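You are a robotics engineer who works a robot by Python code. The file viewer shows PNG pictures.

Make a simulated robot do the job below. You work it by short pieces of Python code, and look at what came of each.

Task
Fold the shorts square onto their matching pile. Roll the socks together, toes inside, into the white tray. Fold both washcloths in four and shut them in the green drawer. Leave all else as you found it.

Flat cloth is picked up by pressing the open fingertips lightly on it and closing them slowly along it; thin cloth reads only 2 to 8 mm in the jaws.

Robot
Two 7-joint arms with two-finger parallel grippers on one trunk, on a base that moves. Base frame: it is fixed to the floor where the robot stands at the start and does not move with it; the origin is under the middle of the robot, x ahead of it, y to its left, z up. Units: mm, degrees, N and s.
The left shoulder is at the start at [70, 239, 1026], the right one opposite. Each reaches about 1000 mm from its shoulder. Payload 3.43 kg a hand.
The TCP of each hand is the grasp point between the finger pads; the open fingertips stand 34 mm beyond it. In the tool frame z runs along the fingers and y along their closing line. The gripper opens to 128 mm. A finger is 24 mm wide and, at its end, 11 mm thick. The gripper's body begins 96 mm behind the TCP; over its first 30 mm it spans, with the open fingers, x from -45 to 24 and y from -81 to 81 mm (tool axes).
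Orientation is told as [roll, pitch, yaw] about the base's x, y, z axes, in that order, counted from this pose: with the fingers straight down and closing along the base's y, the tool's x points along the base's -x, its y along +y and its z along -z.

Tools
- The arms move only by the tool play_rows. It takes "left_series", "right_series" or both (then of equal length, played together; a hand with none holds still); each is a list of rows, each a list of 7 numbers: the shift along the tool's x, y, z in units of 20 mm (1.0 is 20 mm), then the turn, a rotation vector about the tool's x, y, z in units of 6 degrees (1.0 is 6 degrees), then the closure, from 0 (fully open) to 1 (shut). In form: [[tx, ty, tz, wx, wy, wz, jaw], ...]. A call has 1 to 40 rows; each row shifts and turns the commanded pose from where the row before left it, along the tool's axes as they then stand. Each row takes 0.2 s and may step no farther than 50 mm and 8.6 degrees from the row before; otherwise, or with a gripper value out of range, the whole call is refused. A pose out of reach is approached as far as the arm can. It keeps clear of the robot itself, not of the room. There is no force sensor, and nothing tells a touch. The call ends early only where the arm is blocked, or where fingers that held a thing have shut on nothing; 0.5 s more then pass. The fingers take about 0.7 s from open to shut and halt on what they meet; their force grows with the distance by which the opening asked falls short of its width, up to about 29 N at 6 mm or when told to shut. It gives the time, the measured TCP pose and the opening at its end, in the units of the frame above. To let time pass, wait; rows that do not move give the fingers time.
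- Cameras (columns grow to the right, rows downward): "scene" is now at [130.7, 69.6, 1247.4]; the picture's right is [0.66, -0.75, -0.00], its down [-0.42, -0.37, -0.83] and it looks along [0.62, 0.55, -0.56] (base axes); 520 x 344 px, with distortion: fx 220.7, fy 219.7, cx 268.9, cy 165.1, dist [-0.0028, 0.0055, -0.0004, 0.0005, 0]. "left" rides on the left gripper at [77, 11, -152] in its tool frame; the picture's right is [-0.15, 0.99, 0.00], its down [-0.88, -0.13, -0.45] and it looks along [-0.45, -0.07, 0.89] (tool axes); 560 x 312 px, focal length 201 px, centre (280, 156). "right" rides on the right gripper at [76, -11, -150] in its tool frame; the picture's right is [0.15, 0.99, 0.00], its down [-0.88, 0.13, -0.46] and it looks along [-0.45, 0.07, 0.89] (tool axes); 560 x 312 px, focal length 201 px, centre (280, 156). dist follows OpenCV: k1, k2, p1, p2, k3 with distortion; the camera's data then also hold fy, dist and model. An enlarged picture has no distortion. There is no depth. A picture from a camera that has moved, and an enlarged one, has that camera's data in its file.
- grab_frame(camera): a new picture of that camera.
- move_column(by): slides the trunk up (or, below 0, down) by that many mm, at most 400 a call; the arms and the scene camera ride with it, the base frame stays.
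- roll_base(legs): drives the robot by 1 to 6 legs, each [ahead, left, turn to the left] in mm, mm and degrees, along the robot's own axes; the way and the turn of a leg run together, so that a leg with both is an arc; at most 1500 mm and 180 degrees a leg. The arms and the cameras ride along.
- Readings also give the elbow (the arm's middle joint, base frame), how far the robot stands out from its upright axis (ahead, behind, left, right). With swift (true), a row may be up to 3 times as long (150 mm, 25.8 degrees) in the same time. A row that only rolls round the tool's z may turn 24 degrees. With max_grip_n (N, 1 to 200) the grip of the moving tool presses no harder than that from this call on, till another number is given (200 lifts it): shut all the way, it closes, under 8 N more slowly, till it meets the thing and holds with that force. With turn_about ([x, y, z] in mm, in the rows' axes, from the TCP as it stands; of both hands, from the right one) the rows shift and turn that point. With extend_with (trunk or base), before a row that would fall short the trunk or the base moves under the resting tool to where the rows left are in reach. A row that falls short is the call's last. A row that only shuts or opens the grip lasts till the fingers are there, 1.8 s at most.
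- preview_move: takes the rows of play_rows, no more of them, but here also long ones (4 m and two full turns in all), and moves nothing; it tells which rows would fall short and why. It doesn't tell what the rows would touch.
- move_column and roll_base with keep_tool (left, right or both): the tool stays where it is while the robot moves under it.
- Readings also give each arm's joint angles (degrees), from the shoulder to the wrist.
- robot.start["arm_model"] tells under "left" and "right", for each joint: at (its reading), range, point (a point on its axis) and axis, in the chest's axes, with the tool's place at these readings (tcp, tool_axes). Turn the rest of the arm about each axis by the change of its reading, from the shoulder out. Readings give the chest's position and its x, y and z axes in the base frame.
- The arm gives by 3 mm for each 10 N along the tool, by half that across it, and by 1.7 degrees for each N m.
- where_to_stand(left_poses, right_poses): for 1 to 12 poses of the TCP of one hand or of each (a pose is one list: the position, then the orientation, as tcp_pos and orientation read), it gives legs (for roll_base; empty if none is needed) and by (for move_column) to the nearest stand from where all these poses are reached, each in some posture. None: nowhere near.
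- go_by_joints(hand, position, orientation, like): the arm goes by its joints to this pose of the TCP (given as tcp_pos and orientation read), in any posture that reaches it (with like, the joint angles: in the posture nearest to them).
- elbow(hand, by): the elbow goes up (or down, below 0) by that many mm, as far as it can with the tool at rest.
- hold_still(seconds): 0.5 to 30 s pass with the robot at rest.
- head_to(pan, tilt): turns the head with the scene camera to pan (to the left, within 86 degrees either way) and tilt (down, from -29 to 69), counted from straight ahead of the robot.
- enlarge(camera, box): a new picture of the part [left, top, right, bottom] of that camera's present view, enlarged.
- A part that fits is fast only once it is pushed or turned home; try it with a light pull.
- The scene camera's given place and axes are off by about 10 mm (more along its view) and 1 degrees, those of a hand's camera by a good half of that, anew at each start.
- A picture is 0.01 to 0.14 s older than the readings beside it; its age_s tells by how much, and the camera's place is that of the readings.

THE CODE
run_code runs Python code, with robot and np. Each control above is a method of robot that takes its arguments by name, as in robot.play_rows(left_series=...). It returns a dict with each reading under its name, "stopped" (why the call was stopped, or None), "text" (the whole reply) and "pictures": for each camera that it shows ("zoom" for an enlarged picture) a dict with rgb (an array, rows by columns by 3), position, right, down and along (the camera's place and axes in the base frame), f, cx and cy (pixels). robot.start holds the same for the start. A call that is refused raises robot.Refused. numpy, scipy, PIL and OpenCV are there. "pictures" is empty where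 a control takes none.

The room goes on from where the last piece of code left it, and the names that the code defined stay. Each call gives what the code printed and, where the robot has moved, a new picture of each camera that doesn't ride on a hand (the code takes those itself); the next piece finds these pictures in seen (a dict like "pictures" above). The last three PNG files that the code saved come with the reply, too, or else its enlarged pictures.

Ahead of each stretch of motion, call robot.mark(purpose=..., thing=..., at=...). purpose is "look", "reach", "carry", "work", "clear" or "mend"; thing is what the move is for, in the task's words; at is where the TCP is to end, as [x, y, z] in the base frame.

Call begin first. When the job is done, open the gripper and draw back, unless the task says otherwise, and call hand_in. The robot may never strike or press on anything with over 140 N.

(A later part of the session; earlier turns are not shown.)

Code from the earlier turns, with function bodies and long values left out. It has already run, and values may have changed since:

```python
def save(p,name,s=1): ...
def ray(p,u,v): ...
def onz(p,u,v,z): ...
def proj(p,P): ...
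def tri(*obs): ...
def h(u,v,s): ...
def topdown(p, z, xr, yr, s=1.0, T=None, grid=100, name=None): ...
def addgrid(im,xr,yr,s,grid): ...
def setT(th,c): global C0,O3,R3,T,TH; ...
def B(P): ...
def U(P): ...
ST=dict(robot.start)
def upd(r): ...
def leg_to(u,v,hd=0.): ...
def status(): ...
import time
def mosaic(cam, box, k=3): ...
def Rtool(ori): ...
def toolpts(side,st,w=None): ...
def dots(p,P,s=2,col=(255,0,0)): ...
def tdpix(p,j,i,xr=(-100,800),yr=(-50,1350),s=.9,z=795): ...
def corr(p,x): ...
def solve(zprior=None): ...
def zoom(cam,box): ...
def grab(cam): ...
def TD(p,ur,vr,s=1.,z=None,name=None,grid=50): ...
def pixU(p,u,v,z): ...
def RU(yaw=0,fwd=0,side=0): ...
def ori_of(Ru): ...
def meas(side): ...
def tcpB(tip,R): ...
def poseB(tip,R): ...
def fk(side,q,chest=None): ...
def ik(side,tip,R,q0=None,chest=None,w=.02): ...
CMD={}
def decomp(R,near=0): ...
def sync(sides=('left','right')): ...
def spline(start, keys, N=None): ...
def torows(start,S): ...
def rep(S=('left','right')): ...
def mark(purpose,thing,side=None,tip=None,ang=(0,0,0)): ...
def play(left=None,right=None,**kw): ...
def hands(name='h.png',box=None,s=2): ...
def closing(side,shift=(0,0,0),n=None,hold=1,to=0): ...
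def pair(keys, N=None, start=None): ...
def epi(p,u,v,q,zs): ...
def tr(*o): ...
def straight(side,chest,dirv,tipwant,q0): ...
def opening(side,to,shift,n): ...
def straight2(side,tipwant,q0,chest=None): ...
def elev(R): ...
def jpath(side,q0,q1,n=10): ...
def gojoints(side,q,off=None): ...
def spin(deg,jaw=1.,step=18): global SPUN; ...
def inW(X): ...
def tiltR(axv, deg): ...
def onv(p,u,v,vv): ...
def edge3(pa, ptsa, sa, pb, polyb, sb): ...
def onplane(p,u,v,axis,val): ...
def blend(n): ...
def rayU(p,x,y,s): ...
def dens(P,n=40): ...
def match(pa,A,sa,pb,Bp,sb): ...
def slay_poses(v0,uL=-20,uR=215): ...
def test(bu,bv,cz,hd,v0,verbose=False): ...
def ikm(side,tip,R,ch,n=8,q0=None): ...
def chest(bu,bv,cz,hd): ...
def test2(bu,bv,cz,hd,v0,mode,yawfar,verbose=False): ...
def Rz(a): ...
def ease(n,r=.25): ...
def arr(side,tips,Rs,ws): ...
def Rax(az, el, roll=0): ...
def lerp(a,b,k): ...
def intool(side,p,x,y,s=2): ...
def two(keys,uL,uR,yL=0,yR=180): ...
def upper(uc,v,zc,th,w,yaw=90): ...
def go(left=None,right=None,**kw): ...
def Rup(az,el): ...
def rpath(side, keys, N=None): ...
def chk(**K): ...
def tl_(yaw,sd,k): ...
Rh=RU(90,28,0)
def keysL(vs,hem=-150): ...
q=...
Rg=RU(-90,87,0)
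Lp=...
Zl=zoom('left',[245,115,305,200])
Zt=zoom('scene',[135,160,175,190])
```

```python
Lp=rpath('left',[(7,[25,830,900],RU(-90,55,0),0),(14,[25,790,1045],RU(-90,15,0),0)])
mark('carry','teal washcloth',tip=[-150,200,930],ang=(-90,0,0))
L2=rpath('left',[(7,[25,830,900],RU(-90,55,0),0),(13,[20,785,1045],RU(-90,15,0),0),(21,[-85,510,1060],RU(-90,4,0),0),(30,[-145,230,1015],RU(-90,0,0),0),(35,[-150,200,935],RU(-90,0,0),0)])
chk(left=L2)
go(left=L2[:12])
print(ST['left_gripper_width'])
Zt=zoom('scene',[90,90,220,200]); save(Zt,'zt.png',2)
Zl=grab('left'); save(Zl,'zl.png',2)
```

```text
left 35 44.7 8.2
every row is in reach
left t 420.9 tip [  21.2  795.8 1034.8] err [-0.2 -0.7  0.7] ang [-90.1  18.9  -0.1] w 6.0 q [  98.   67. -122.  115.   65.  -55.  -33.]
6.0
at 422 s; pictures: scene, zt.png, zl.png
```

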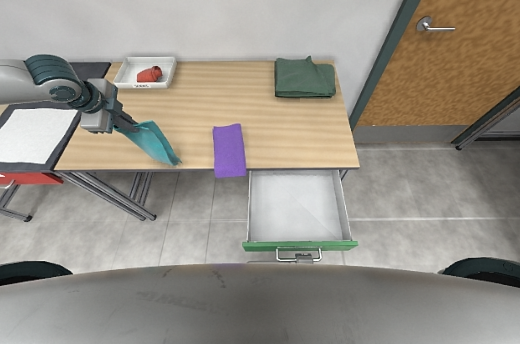

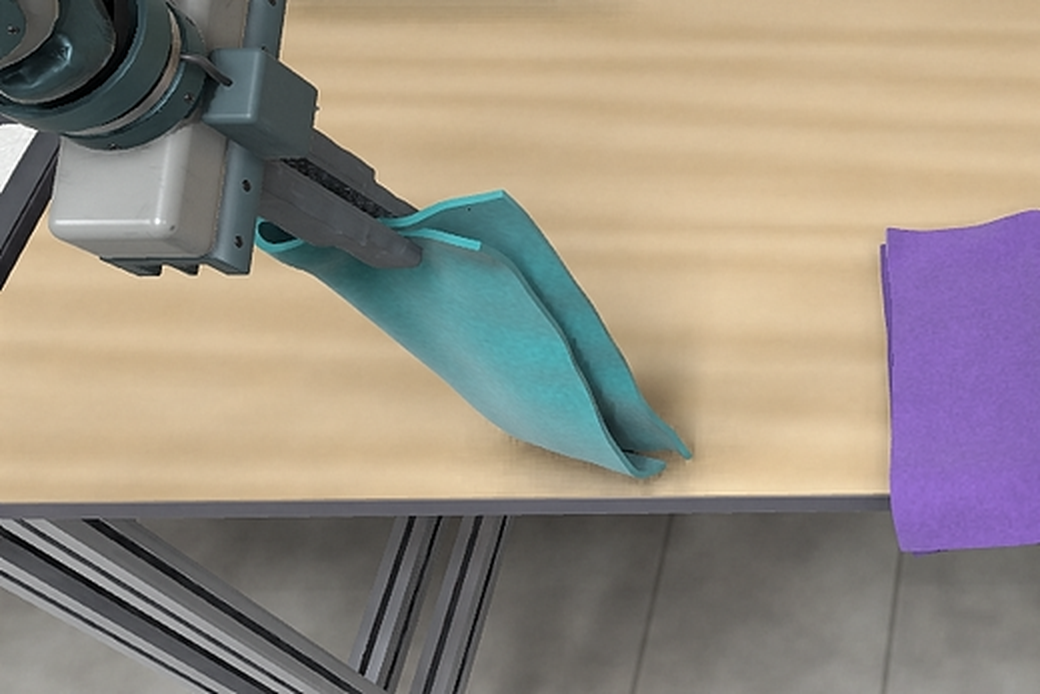

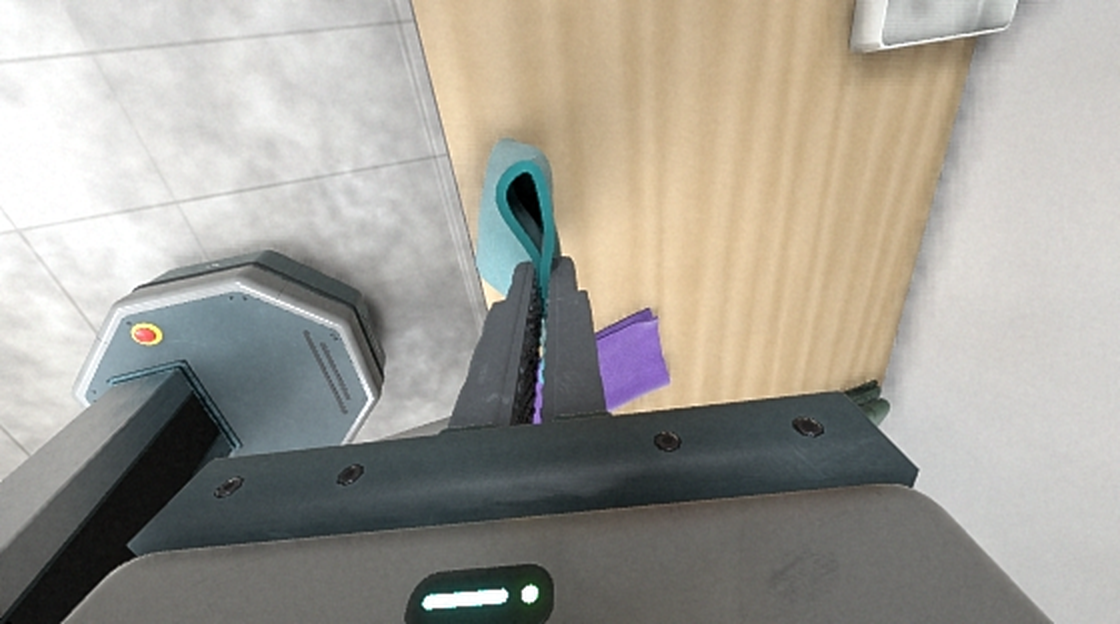

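```python
L2=rpath('left',[(4,[5,750,1065],RU(-90,10,0),0),(11,[-90,510,1070],RU(-90,4,0),0),(20,[-145,235,1025],RU(-90,0,0),0),(26,[-150,200,935],RU(-90,0,0),0)])
go(left=L2)
time.sleep(.6)
Zt=zoom('scene',[240,150,380,265]); save(Zt,'zt.png',2)
Zl=zoom('left',[200,40,360,180]); save(Zl,'zl.png',2)
Zr=grab('right'); save(Zr,'zr.png',2)
```

```text
left t 428.4 tip [-150.5  199.   934.7] err [-0.5 -1.  -0.3] ang [-90.3  -0.1   0. ] w 5.3 q [  81.  -12. -115.   93.   79.  -68.   18.]
at 429 s; pictures: scene, zt.png, zl.png, zr.png
```

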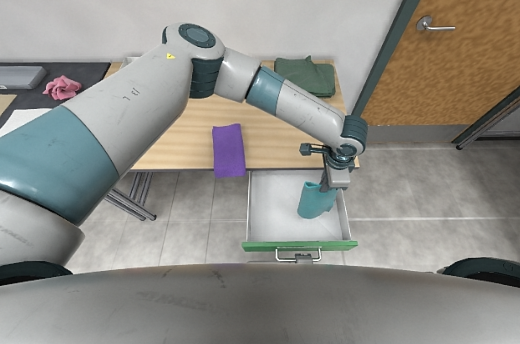

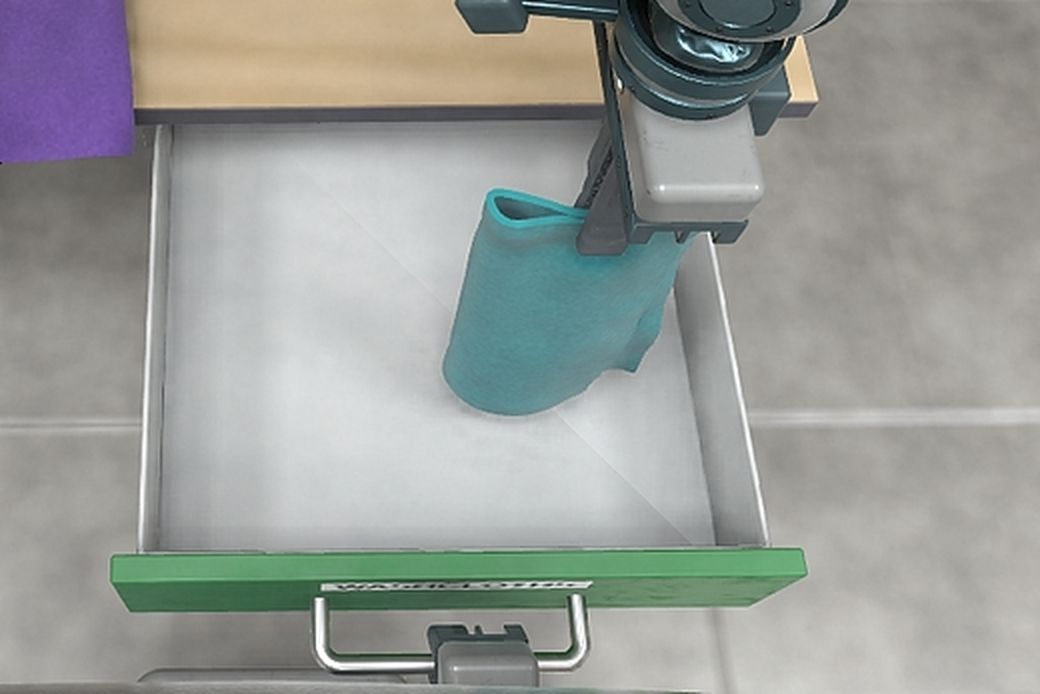

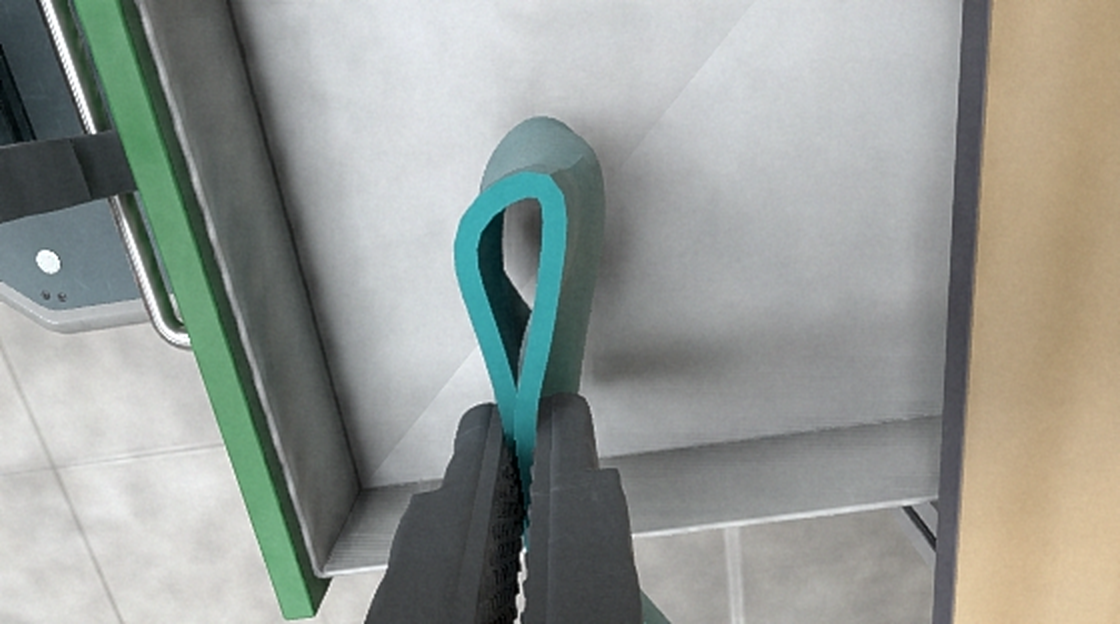

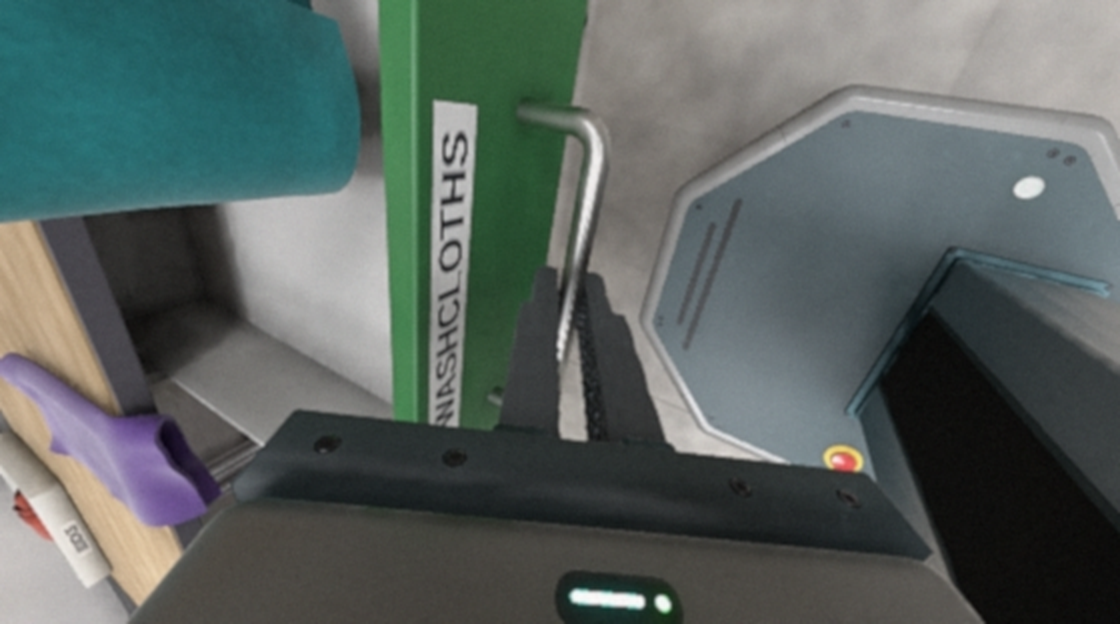

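```python
print('hem fold side',tr((Zt,445,365,2),(Zl,540,118,2)))
print('top fold side',tr((Zt,487,203,2),(Zl,525,175,2)))
match(Zt,[(447,385),(470,405),(510,415),(550,409),(585,392),(610,370),(635,372)],2,Zr,[(330,192),(350,180),(358,130),(355,80),(345,35),(335,18),(312,12),(308,0)],2)
Zt2=zoom('scene',[290,175,350,228]); save(Zt2,'zt.png',2)
```

```text
hem fold side (array([-146.4,  254.5,  693.9]), [1.5, 1.5])
top fold side (array([-141.3,  258.1,  949. ]), [0.2, 0.2])
(447, 385) [-166.  253.  710.] 2.6
(470, 405) [-179.  239.  705.] 0.1
(510, 415) [-185.  213.  704.] 0.0
(550, 409) [-181.  185.  700.] 0.1
(585, 392) [-169.  160.  701.] 0.0
(610, 370) [-158.  149.  709.] 11.4
(635, 372) [-163.  142.  716.] 27.1
at 429 s; pictures: zt.png
```

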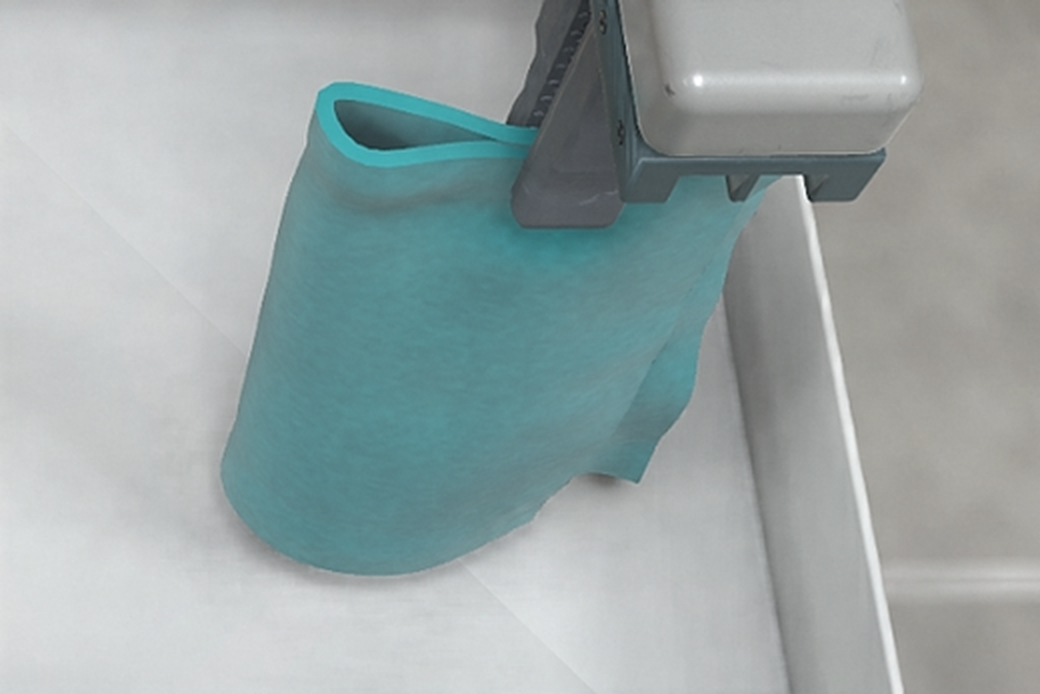

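```python
mark('work','teal washcloth',tip=[-48,200,785],ang=(-90,0,0))
go(left=[(3,[-138,200,903,-90,-3,0]),(8,[-95,200,850,-90,-10,0]),(14,[-48,200,785,-90,-3,0])])
Zt=zoom('scene',[265,150,365,235]); save(Zt,'zt.png',2)
Zl=zoom('left',[170,40,350,200]); save(Zl,'zl.png',2)
```

```text
left t 432.6 tip [-48.6 199.8 784.8] err [-0.6 -0.2 -0.2] ang [-90.   -3.2   0.3] w 5.3 q [  64.  -16. -117.   53.   84.  -61.  -14.]
at 433 s; pictures: scene, zt.png, zl.png
```

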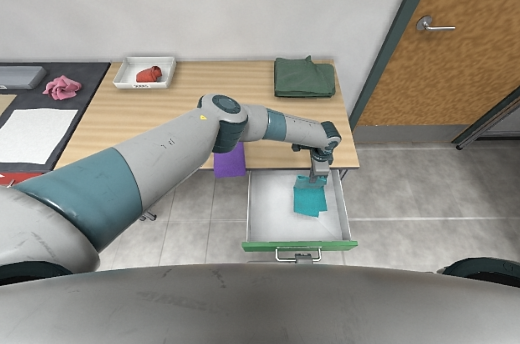

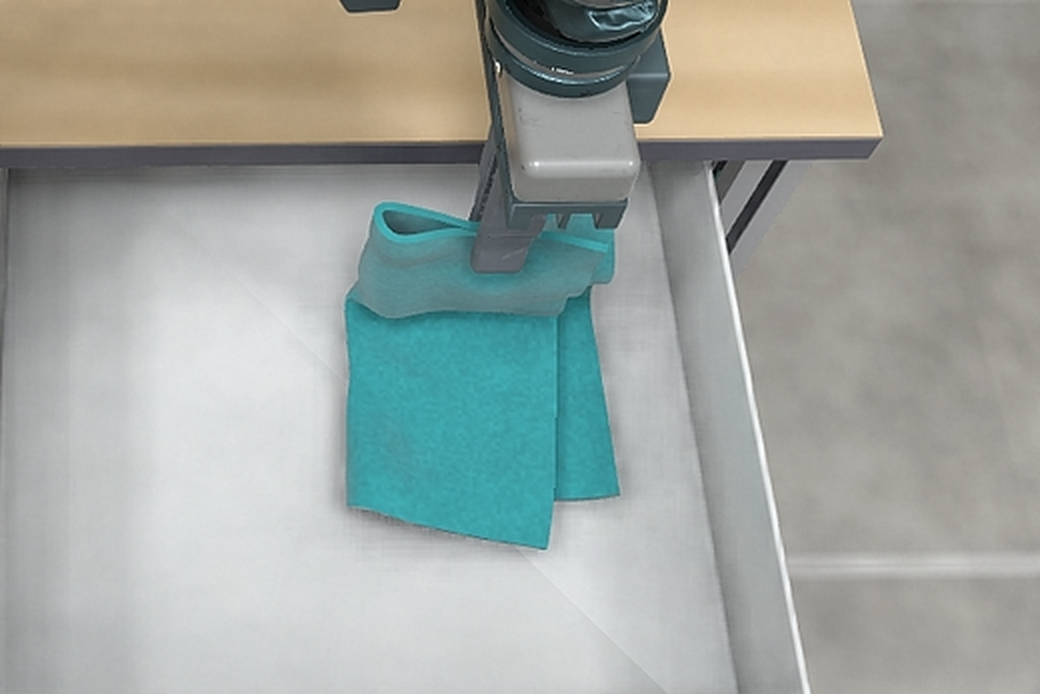

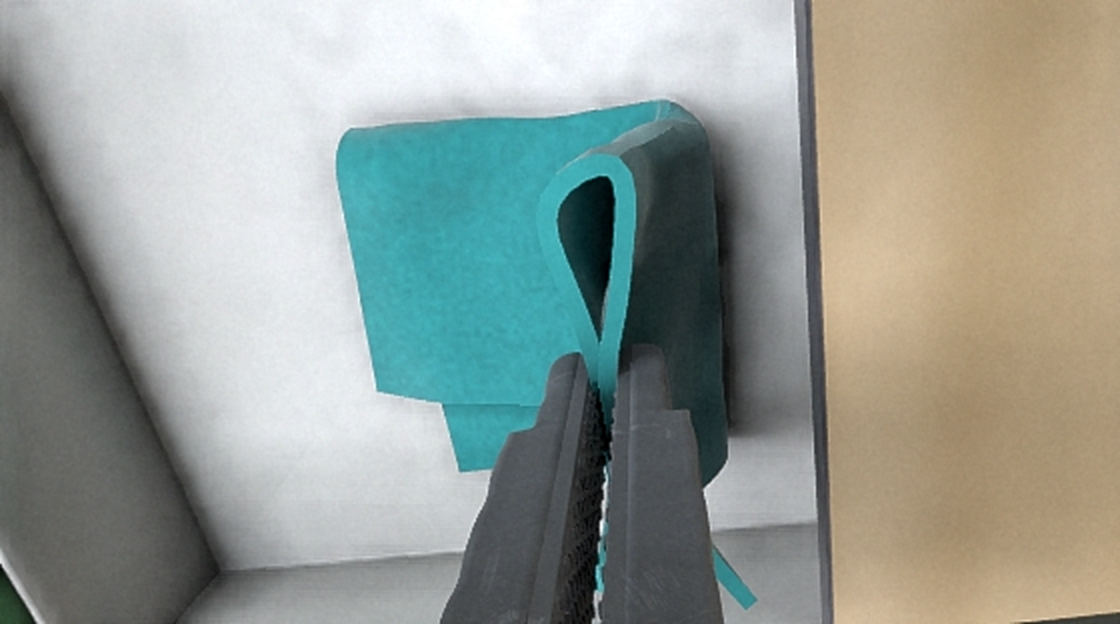

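```python
print('L2 corner',tr((Zt,547,548,2),(Zl,377,390,2)))
print('L1 corner',tr((Zt,620,494,2),(Zl,459,471,2)))
print('fold hem',tr((Zt,349,505,2),(Zl,346,130,2)))
print('cross',tr((Zt,555,499,2),(Zl,442,404,2)))
print('L2 edge',onplane(Zt,557/2,400/2,2,682),onplane(Zt,557/2,320/2,2,684),'L1 edge',onplane(Zt,604/2,400/2,2,677),onplane(Zt,590/2,300/2,2,680))
print('fold at bend',tr((Zt,347,298,2),(Zl,662,100,2)))
print('top free corners',onplane(Zt,608/2,247/2,2,800),onplane(Zl,752/2,605/2,2,800))
print(ST['left_elbow'],U(ST['left_elbow']),U(ST['right_elbow']))
```

```text
L2 corner (array([-168.6,  164.9,  668.8]), [0.8, 0.8])
L1 corner (array([-141.3,  123.7,  671.9]), [0.5, 0.5])
fold hem (array([-146.5,  267.3,  675.7]), [1.3, 1.3])
cross (array([-142.1,  156.2,  668.3]), [0.5, 0.5])
L2 edge [-92.8 151.9 682. ] [-47.6 146.7 684. ] L1 edge [-91.2 125.6 677. ] [-34.2 126.1 680. ]
fold at bend (array([-31.1, 261.1, 680.4]), [1.2, 1.2])
top free corners [-59.3 146.1 800. ] [-18.  136.9 800. ]
[384.0, 537.0, 1228.0] [-131.7  474.4 1228. ] [-443.1  -55.1 1037. ]
at 433 s; pictures: none, as the robot has not moved
```

```python
Rs_=RU(0,15,3.5)
Rp=rpath('right',[(2,[-328,266,694.5],Rh,30),(6,[-352,262,742],Rh,32),(12,[-315,225,835],RU(55,22,0),50),(19,[-165,172,800],RU(8,16,3),60),(25,[-122,168,696],Rs_,60)])
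Lp=rpath('left',[(8,[-48,200,785],RU(-90,-3,0),0),(18,[-42,200,781],RU(-90,-18,0),0),(25,[-42,200,781],RU(-90,-18,0),0)])
chk(left=Lp,right=Rp)
```

```text
left 25 2.3 2.2
right 25 29.7 8.5
every row is in reach
at 433 s; pictures: scene
```

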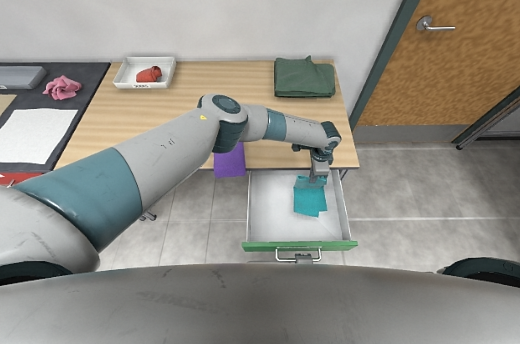

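```python
mark('mend','teal washcloth',tip=Rp[-1][:3],ang=Rp[-1][3:6])
go(left=Lp,right=Rp)
Zr=zoom('right',[190,50,380,200]); save(Zr,'zr.png',2)
Zl=zoom('left',[150,40,350,210]); save(Zl,'zl.png',2)
```

```text
left t 439.2 tip [-43.7 200.1 781.5] err [-1.7  0.1  0.5] ang [-90.2 -14.2   0.3] w 5.3 q [  59.  -21. -110.   30.   94.  -70.  -37.]
right t 439.2 tip [-121.7  167.8  696. ] err [ 0.3 -0.2  0. ] ang [-0.  14.9  3.7] w 58.7 q [  7.  34. -50. 100.  18. -66.  51.]
at 439 s; pictures: scene, zr.png, zl.png
```

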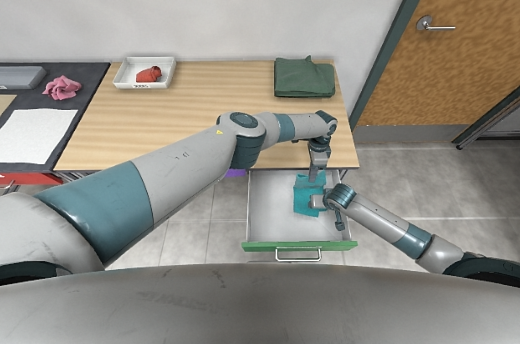

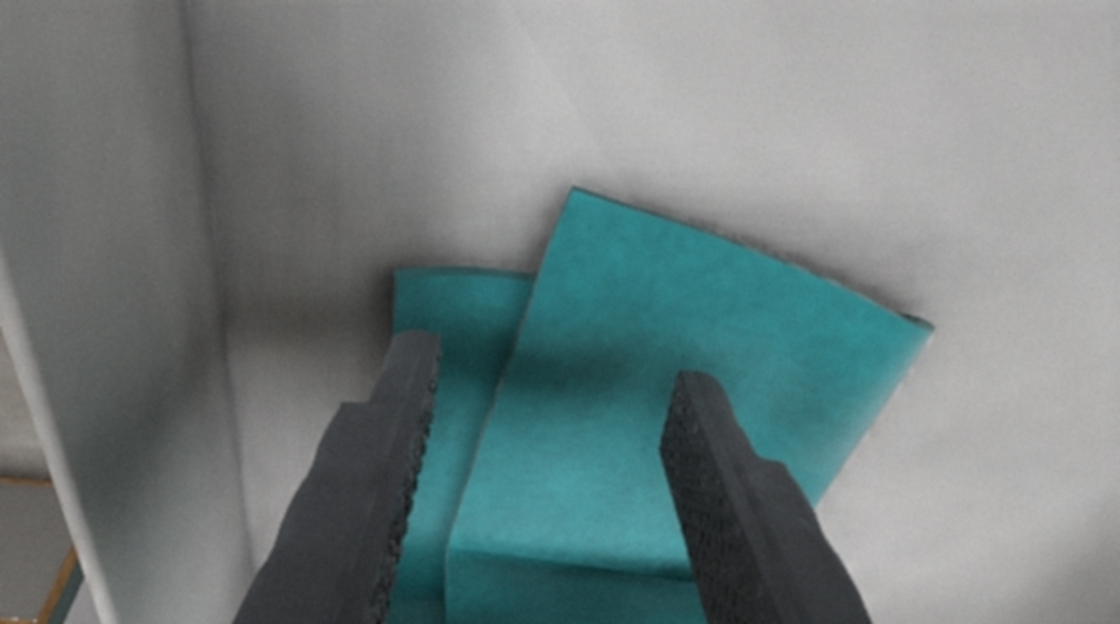

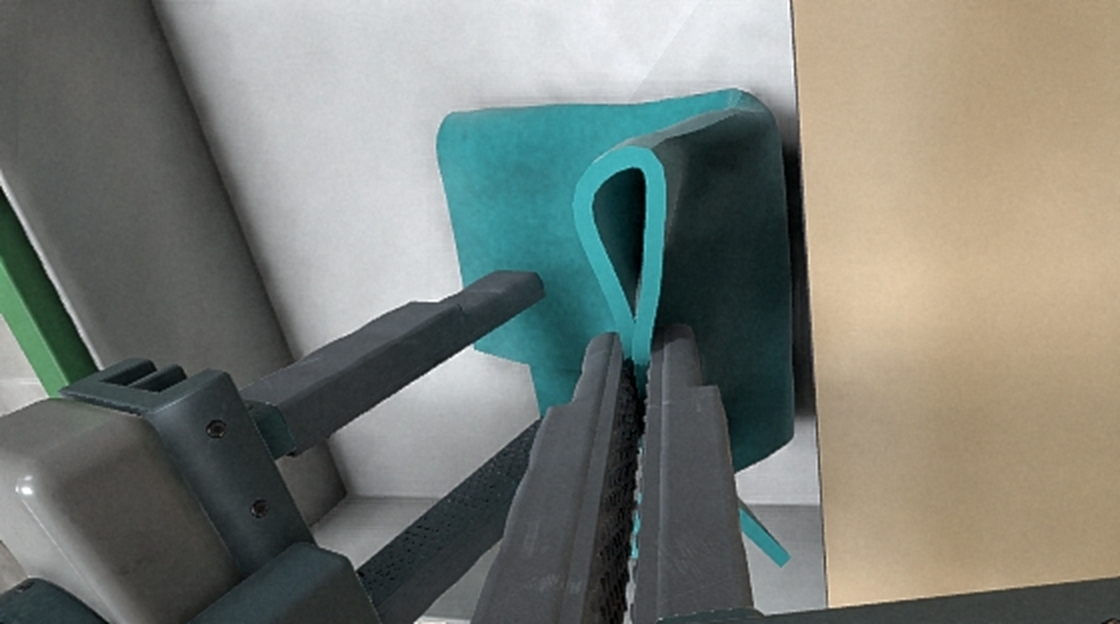

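```python
print('L2',tr((Zr,574,187,2),(Zl,476,349,2),(Zt,547,548,2)))
print('L1',tr((Zr,395,269,2),(Zt,620,494,2)))
print('cross',tr((Zr,535,275,2),(Zl,528,366,2),(Zt,555,499,2)))
print('fold',tr((Zr,933,327,2),(Zl,448,114,2)))
for q in [(530,290),(515,350),(490,410),(455,520)]: print(onplane(Zr,q[0]/2,q[1]/2,2,674))
print(onplane(Zr,393/2,325/2,2,671), 'wall',onplane(Zr,222/2,320/2,2,667))
```

```text
L2 (array([-167.5,  165.8,  671.1]), [1.4, 0.8, 1.9])
L1 (array([-144. ,  125.5,  681.2]), [0.2, 0.2])
cross (array([-142.2,  158.5,  672.8]), [2.1, 1.6, 1.7])
fold (array([-144.2,  268.4,  679.4]), [0.6, 0.6])
[-137.6  159.9  674. ]
[-117.9  158.6  674. ]
[-95.4 154.2 674. ]
[-46.2 148.1 674. ]
[-119.8  124.8  671. ] wall [-112.5   78.   667. ]
at 439 s; pictures: none, as the robot has not moved
```

```python
go(right=[(4,[-120,165,675,0,15,3.5,60])])
Zr=zoom('right',[190,50,380,200]); save(Zr,'zr.png',2)
```

```text
right t 440.3 tip [-120.2  165.2  677.5] err [-0.2  0.2  2.5] ang [-0.  14.9  3.7] w 58.7 q [  7.  33. -50.  96.  17. -64.  50.]
at 440 s; pictures: scene, zr.png
```

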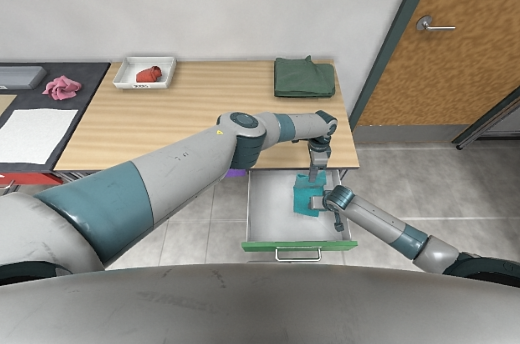

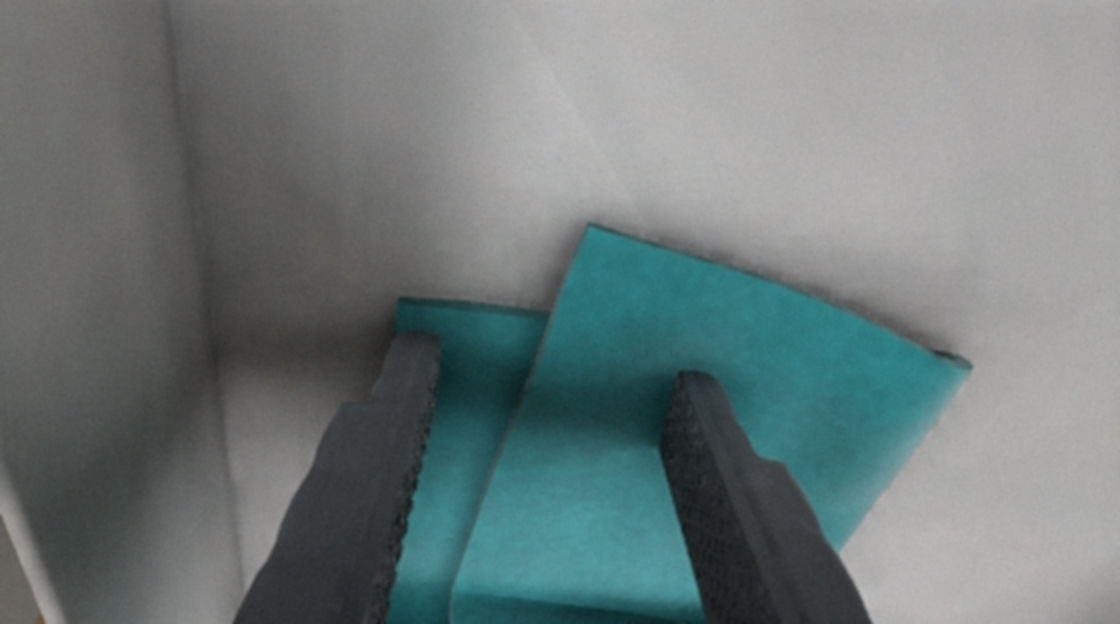

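```python
pin=np.array([-120,165-35.5]);tips=[];Rs=[];ws=[]
for k in np.r_[ease(7,.25),1]:
    w=60-26*k;a=-14*k;e=np.array([-np.sin(np.radians(a)),np.cos(np.radians(a))])
    tips.append(np.r_[pin+e*(w/2+5.5),675]);Rs.append(Rz(a)@RU(0,15-5*k,3.5+1*k));ws.append(w)
tips=np.array(tips);tips[:,2]-=np.r_[ease(7,.25),1]*1.0
go(right=arr('right',tips,Rs,ws))
Zr=zoom('right',[190,50,380,200]); save(Zr,'zr.png',2)
Zl=zoom('left',[150,40,350,210]); save(Zl,'zl.png',2)
```

```text
right t 442.0 tip [-113.4  152.   676.4] err [1.2 0.7 2.4] ang [-14.   11.1   2.2] w 33.8 q [  7.  31. -46.  94.  21. -68.  58.]
at 442 s; pictures: scene, zr.png, zl.png
```

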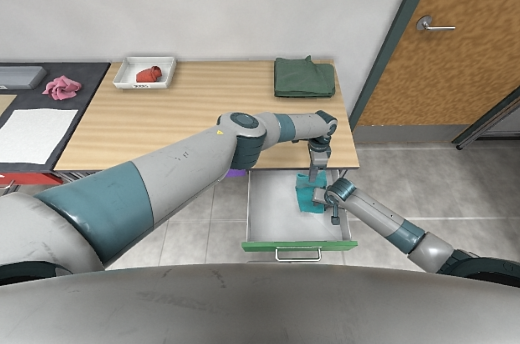

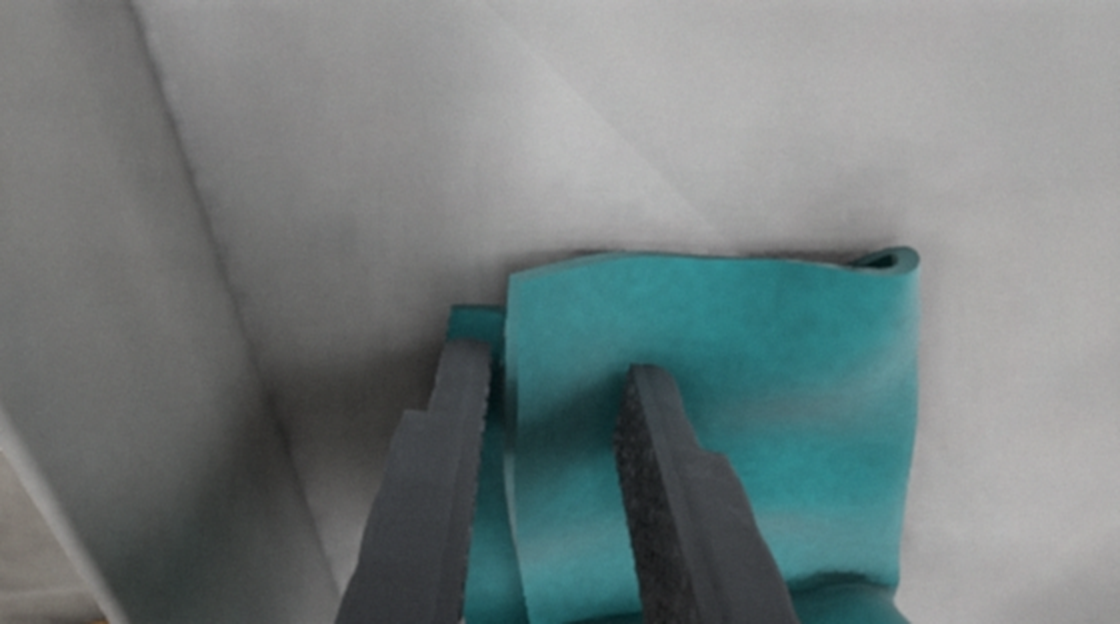

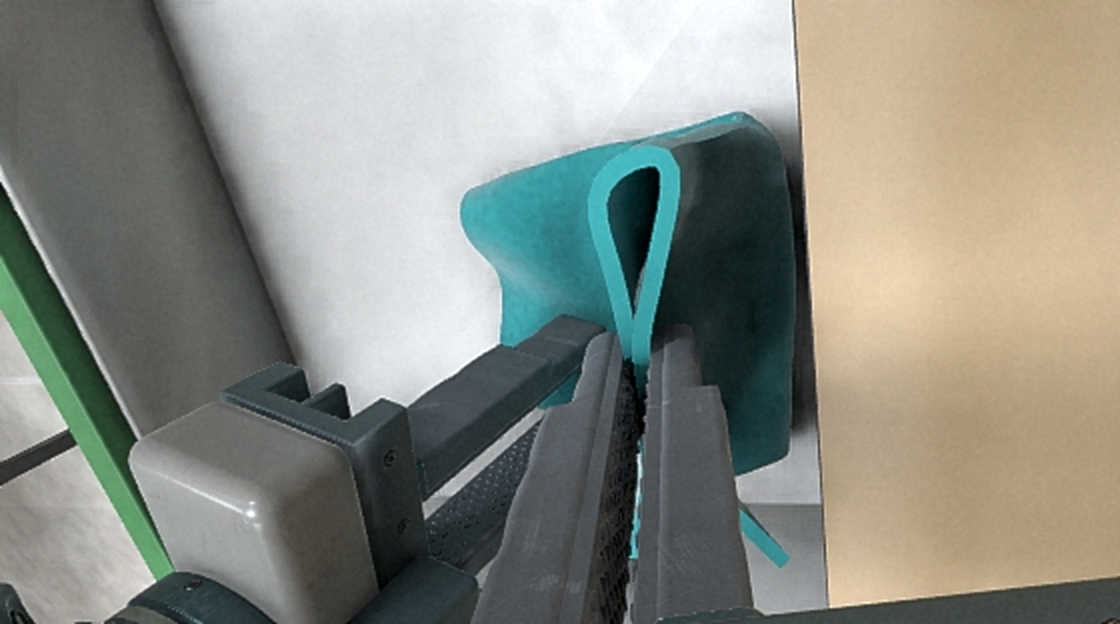

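```python
go(right=rpath('right',[(5,[-128,156,722],Rz(-10)@RU(0,12,4),40)]))
Zr=zoom('right',[190,40,380,190]); save(Zr,'zr.png',2)
Zl=zoom('left',[150,40,350,210]); save(Zl,'zl.png',2)
Zt=zoom('scene',[275,160,355,230]); save(Zt,'zt.png',2)
```

```text
right t 443.4 tip [-128.1  155.7  722. ] err [-0.1 -0.3  0. ] ang [-10.5  12.6   2. ] w 38.1 q [  6.  34. -46. 105.  19. -74.  58.]
at 443 s; pictures: scene, zr.png, zl.png, zt.png
```

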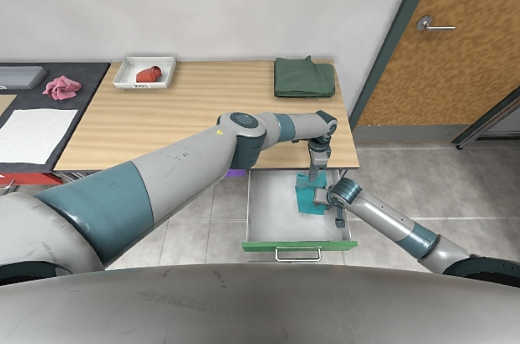

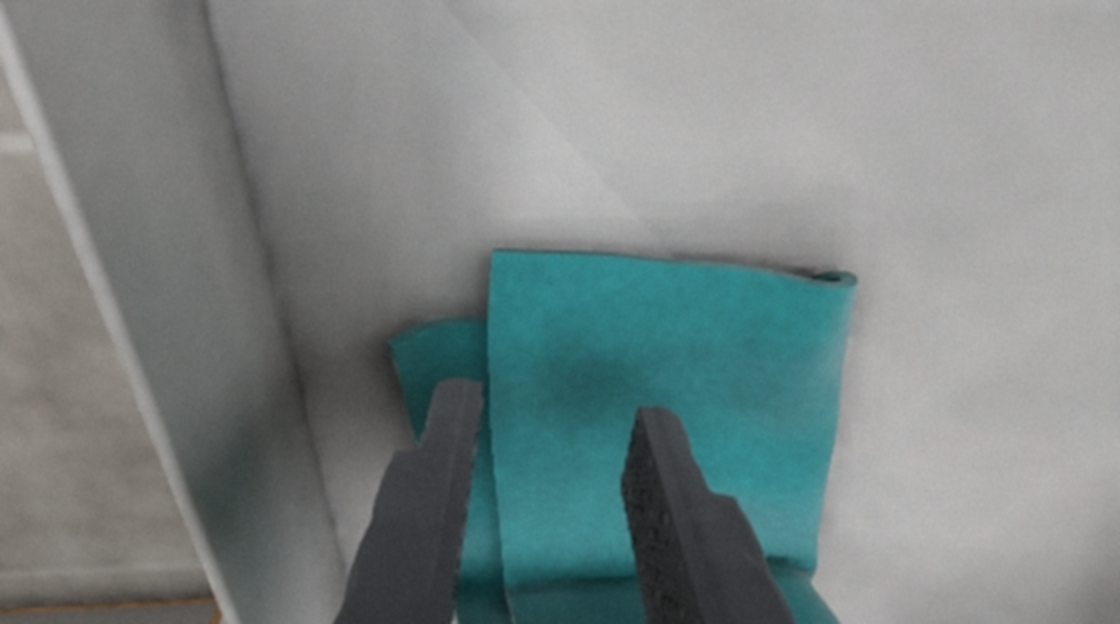

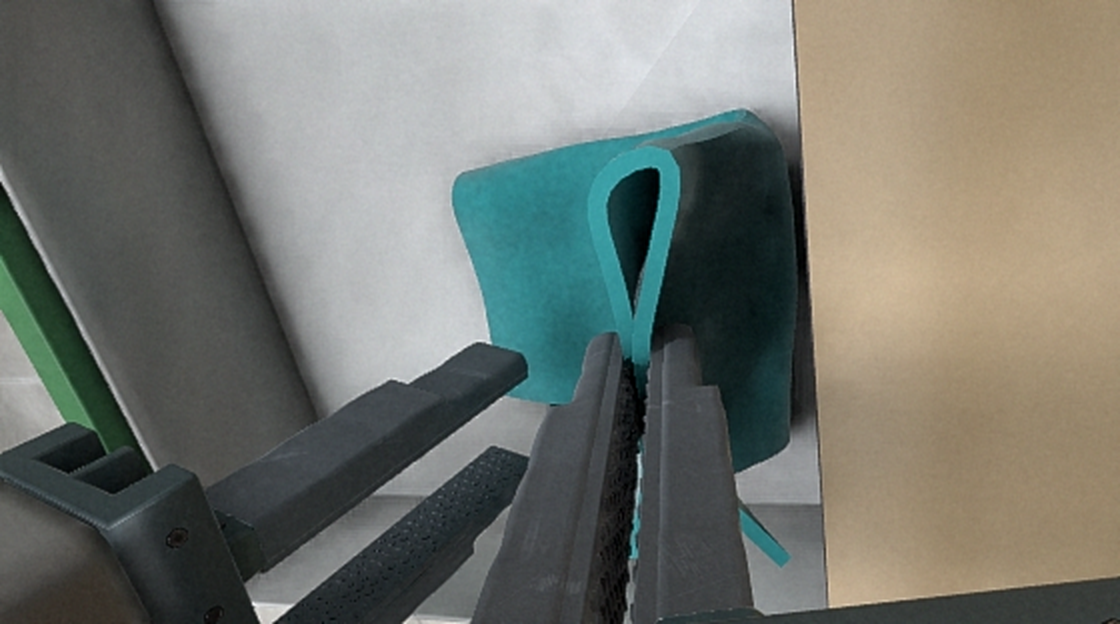

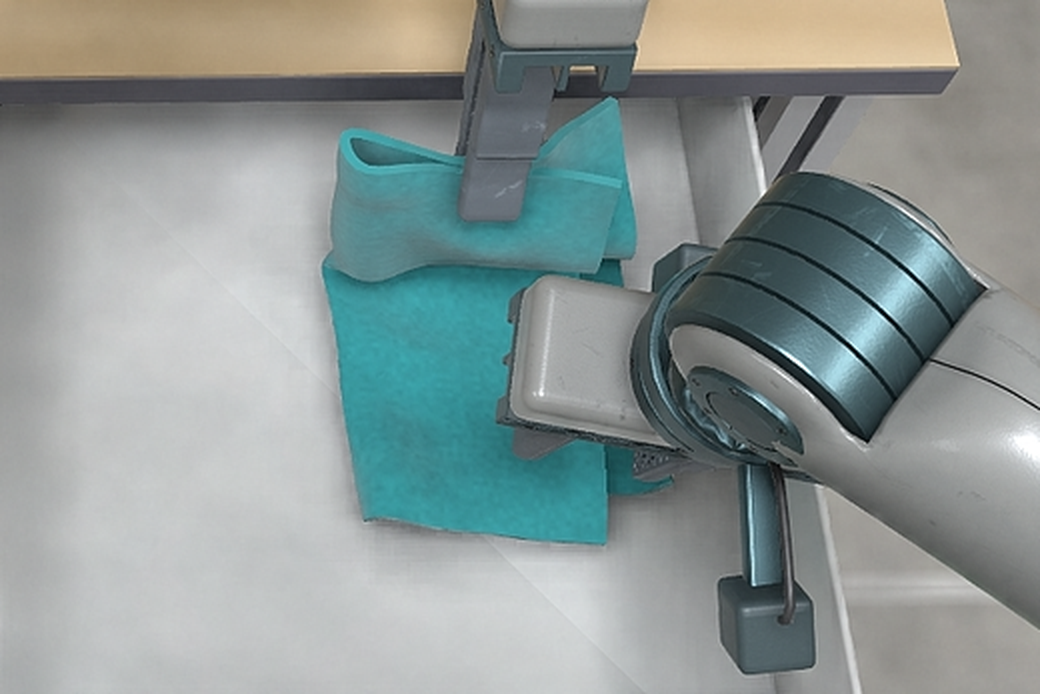

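```python
print('L2',tr((Zr,494,249,2),(Zt,606,544,2)))
print('L1',tr((Zr,390,343,2),(Zt,676,484,2)))
print('cross',tr((Zr,488,319,2),(Zt,607,495,2)))
print('fold',tr((Zr,857,279,2),(Zt,363,518,2),(Zl,458,177,2)))
print('fold bend',tr((Zt,323,262,2),(Zl,743,110,2)))
print('top far corner',tr((Zt,612,98,2),(Zl,785,562,2)),'near',onplane(Zt,620/2,181/2,2,797))
```

```text
L2 (array([-163. ,  143.1,  684.3]), [0.6, 0.6])
L1 (array([-141.1,  113.1,  693.9]), [0.2, 0.2])
cross (array([-142.1,  140.1,  684.4]), [0.3, 0.3])
fold (array([-148.1,  244.3,  679.8]), [1.4, 1.5, 0.3])
fold bend (array([-28.5, 253.6, 675.3]), [0.9, 0.9])
top far corner (array([ -8.3, 142.8, 793.7]), [0.8, 0.8]) near [-48.9 146.2 797. ]
at 443 s; pictures: none, as the robot has not moved
```

```python
Rd=RU(0,18,0)
Rp=rpath('right',[(3,[-141,158,700],RU(-3,17,1),8),(7,[-143.5,158,673.5],Rd,3),(8,[-143.5,157,673.5],Rd,3),(14,[-138,127,673.5],Rd,3),(15,[-138,127,674],Rd,3),(20,[-150,135,720],RU(0,15,0),3)])
mark('mend','teal washcloth',tip=[-138,127,673.5],ang=(0,18,0))
go(right=Rp[:14])
Zr=zoom('right',[190,40,380,190]); save(Zr,'zr0.png',2)
go(right=Rp[14:])
Zr=zoom('right',[190,40,380,190]); save(Zr,'zr.png',2)
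Zl=zoom('left',[150,40,350,210]);
Zt=zoom('scene',[275,160,355,230]); save(Zt,'zt.png',2)
```

```text
right t 446.6 tip [-137.7  127.9  675.7] err [0.3 0.9 2.2] ang [ 0.2 17.9  0.4] w 2.6 q [  4.  36. -50.  99.  12. -62.  53.]
right t 448.1 tip [-150.   134.7  720.2] err [ 0.  -0.3  0.2] ang [ 0.1 15.1 -0.1] w 2.6 q [  4.  38. -50. 108.  15. -71.  53.]
at 448 s; pictures: scene, zr0.png, zr.png, zt.png
```

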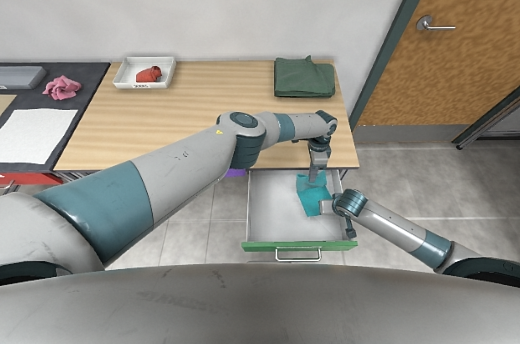

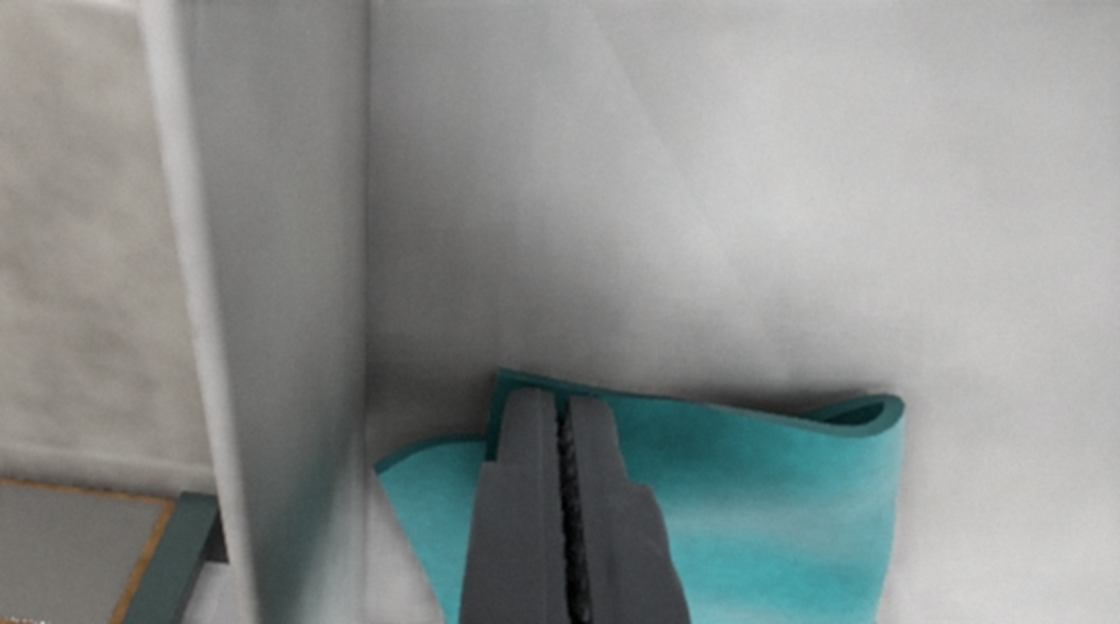

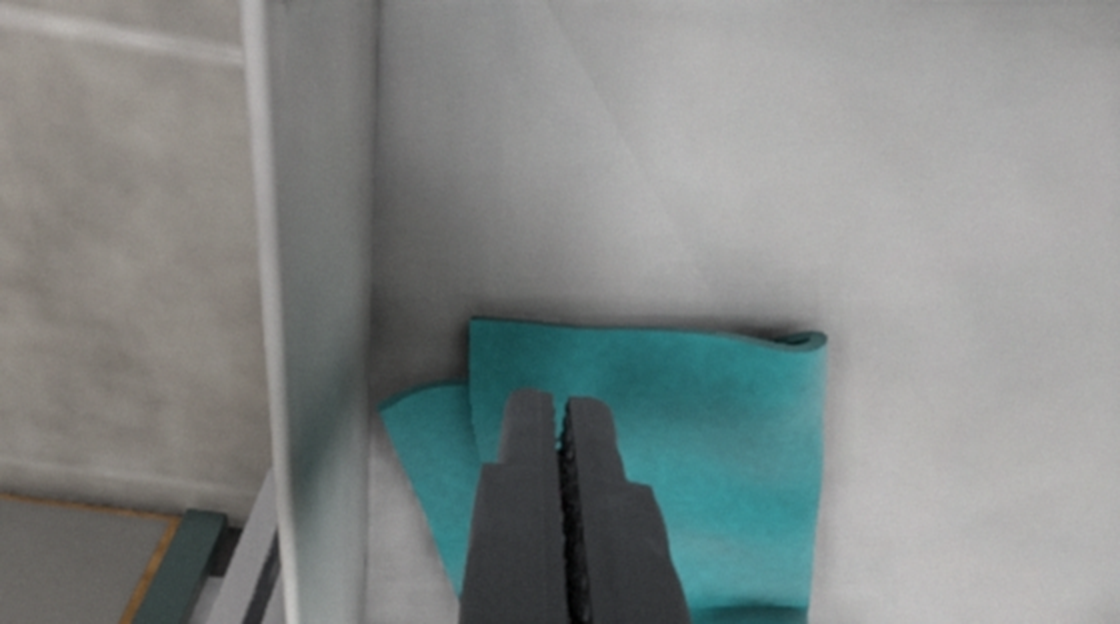

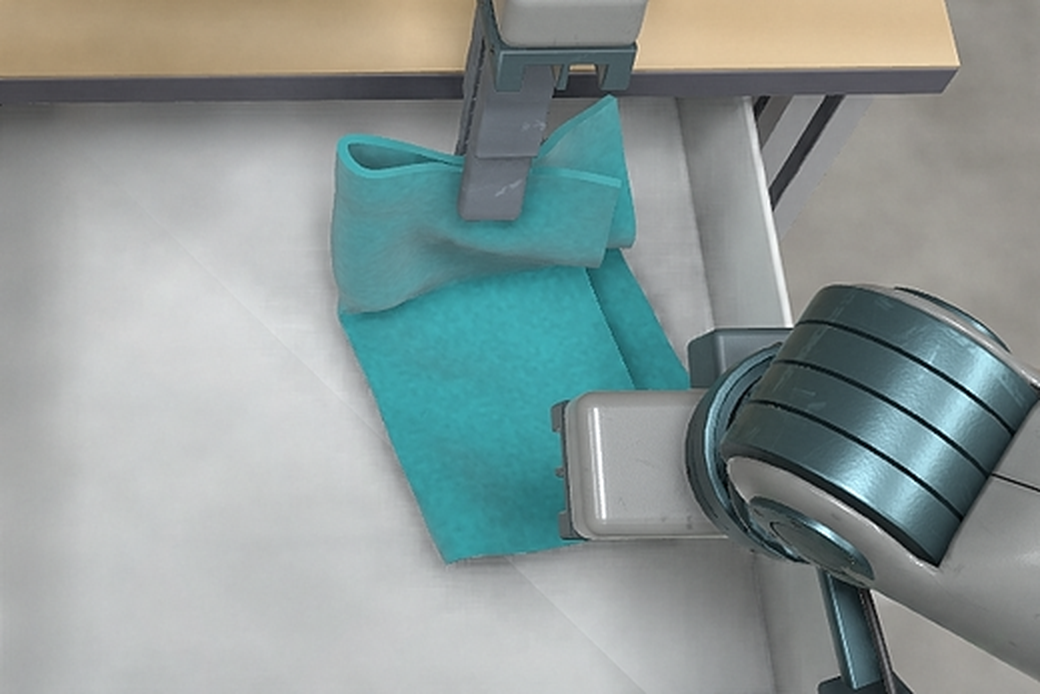

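```python
Rp=rpath('right',[(5,[-185,135,810],RU(0,15,0),10),(12,[-290,10,860],RU(10,20,0),30)])
Lp=rpath('left',[(5,[-48,200,800],RU(-90,-8,0),0),(13,[-100,205,915],RU(-82,0,0),0),(27,[-128,236,935],RU(0,0,0),0)])
chk(left=Lp,right=Rp)
L2=np.vstack([Lp[::2],Lp[-1:],spline(Lp[-1],[(3,[-128,222,900,0,0,-3]),(8,[-128,180,850,0,0,0]),(14,[-128,128,783,0,0,-12]),(18,[-128,165,730,0,0,-25]),(22,[-128,218,690,0,0,-38])])])
chk(left=L2,right=np.vstack([Rp[1::2]]))
```

```text
left 27 21.2 8.3
right 12 34.6 2.4
every row is in reach
left 37 40.7 16.4
right 6 65.6 4.6
every row is in reach
at 448 s; pictures: scene
```

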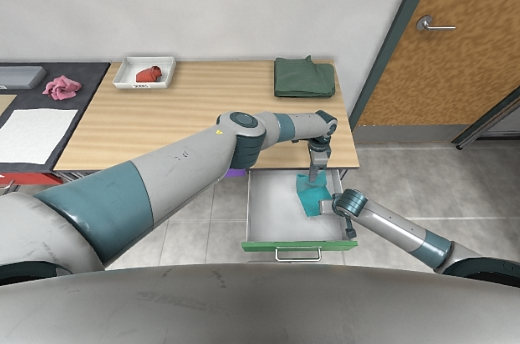

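```python
mark('mend','teal washcloth',tip=Lp[-1][:3],ang=Lp[-1][3:6])
go(left=Lp,right=Rp)
time.sleep(.6)
Zt=zoom('scene',[255,160,355,245]); save(Zt,'zt.png',2)
Zl=zoom('left',[200,40,360,180]); save(Zl,'zl.png',2)
Zr=grab('right'); save(Zr,'zr.png',2)
```

```text
clock: 454.6
left_tcp_pos: [467.7, 313.4, 963.6]
left_orientation: [0.3, -3.5, 22.7]
left_gripper_width: 5.3
left_joint angles: [74.7, -4.7, -108.9, 99.3, 68.1, -77.1, 109.6]
left_elbow: [398.0, 629.0, 1294.0]
right_tcp_pos: [408.8, 42.5, 892.0]
right_orientation: [-3.3, -19.9, 33.4]
right_gripper_width: 29.9
right_joint angles: [-19.7, 72.5, -44.5, 138.4, 4.7, -61.6, 65.4]
right_elbow: [313.0, -291.0, 1266.0]
left joints allow a turn about the tool's z of: [290.0, -90.0]
right joints allow a turn about the tool's z of: [210.0, -250.0]
trunk travel left (down, up): [-896.0, 44.0]
robot x, y, heading: [27.7, 282.3, 22.8]
stands out: [560.0, 300.0, 300.0, 720.0]
chest position: [30.7, 282.0, 1415.3]
chest axes: [[0.9214, 0.3887, -0.0025], [-0.3887, 0.9214, 0.0023], [0.0032, -0.0011, 1.0]]
head pan, tilt: [0.1, 59.9]
left t 454.6 tip [-139.8  236.   929.7] err [-11.8   0.   -5.3] ang [-0.3  3.5  0.3] w 5.3 q [  75.   -5. -109.   99.   68.  -77.  110.]
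right t 454.6 tip [-290.2    9.6  860.1] err [-0.2 -0.4  0.1] ang [ 9.9 20.2  0.3] w 29.9 q [-20.  72. -44. 138.   5. -62.  65.]
Traceback (most recent call last):
  File "code162", line 2, in <module>
    go(left=Lp,right=Rp)
    ~~^^^^^^^^^^^^^^^^^^
  File "code118", line 13, in go
    return _play(left=S.get('left'),right=S.get('right'),**kw)
  File "code12", line 41, in play
    print(r['text']);rep();raise RuntimeError('stopped or off')
                           ^^^^^^^^^^^^^^^^^^^^^^^^^^^^^^^^^^^^
RuntimeError: stopped or off
at 455 s; pictures: scene
```

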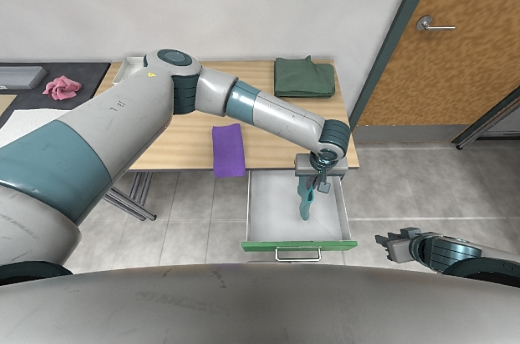

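```python
sync(('left',));print(CMD['left'])
Zt=zoom('scene',[270,160,345,235]); save(Zt,'zt.png',2)
Zl=zoom('left',[200,40,360,180]); save(Zl,'zl.png',2)
Zr=grab('right'); save(Zr,'zr.png',2)
```

```text
[-139.8  236.   929.7   -0.3    3.5    0.3    0. ]
at 455 s; pictures: zt.png, zl.png, zr.png
```

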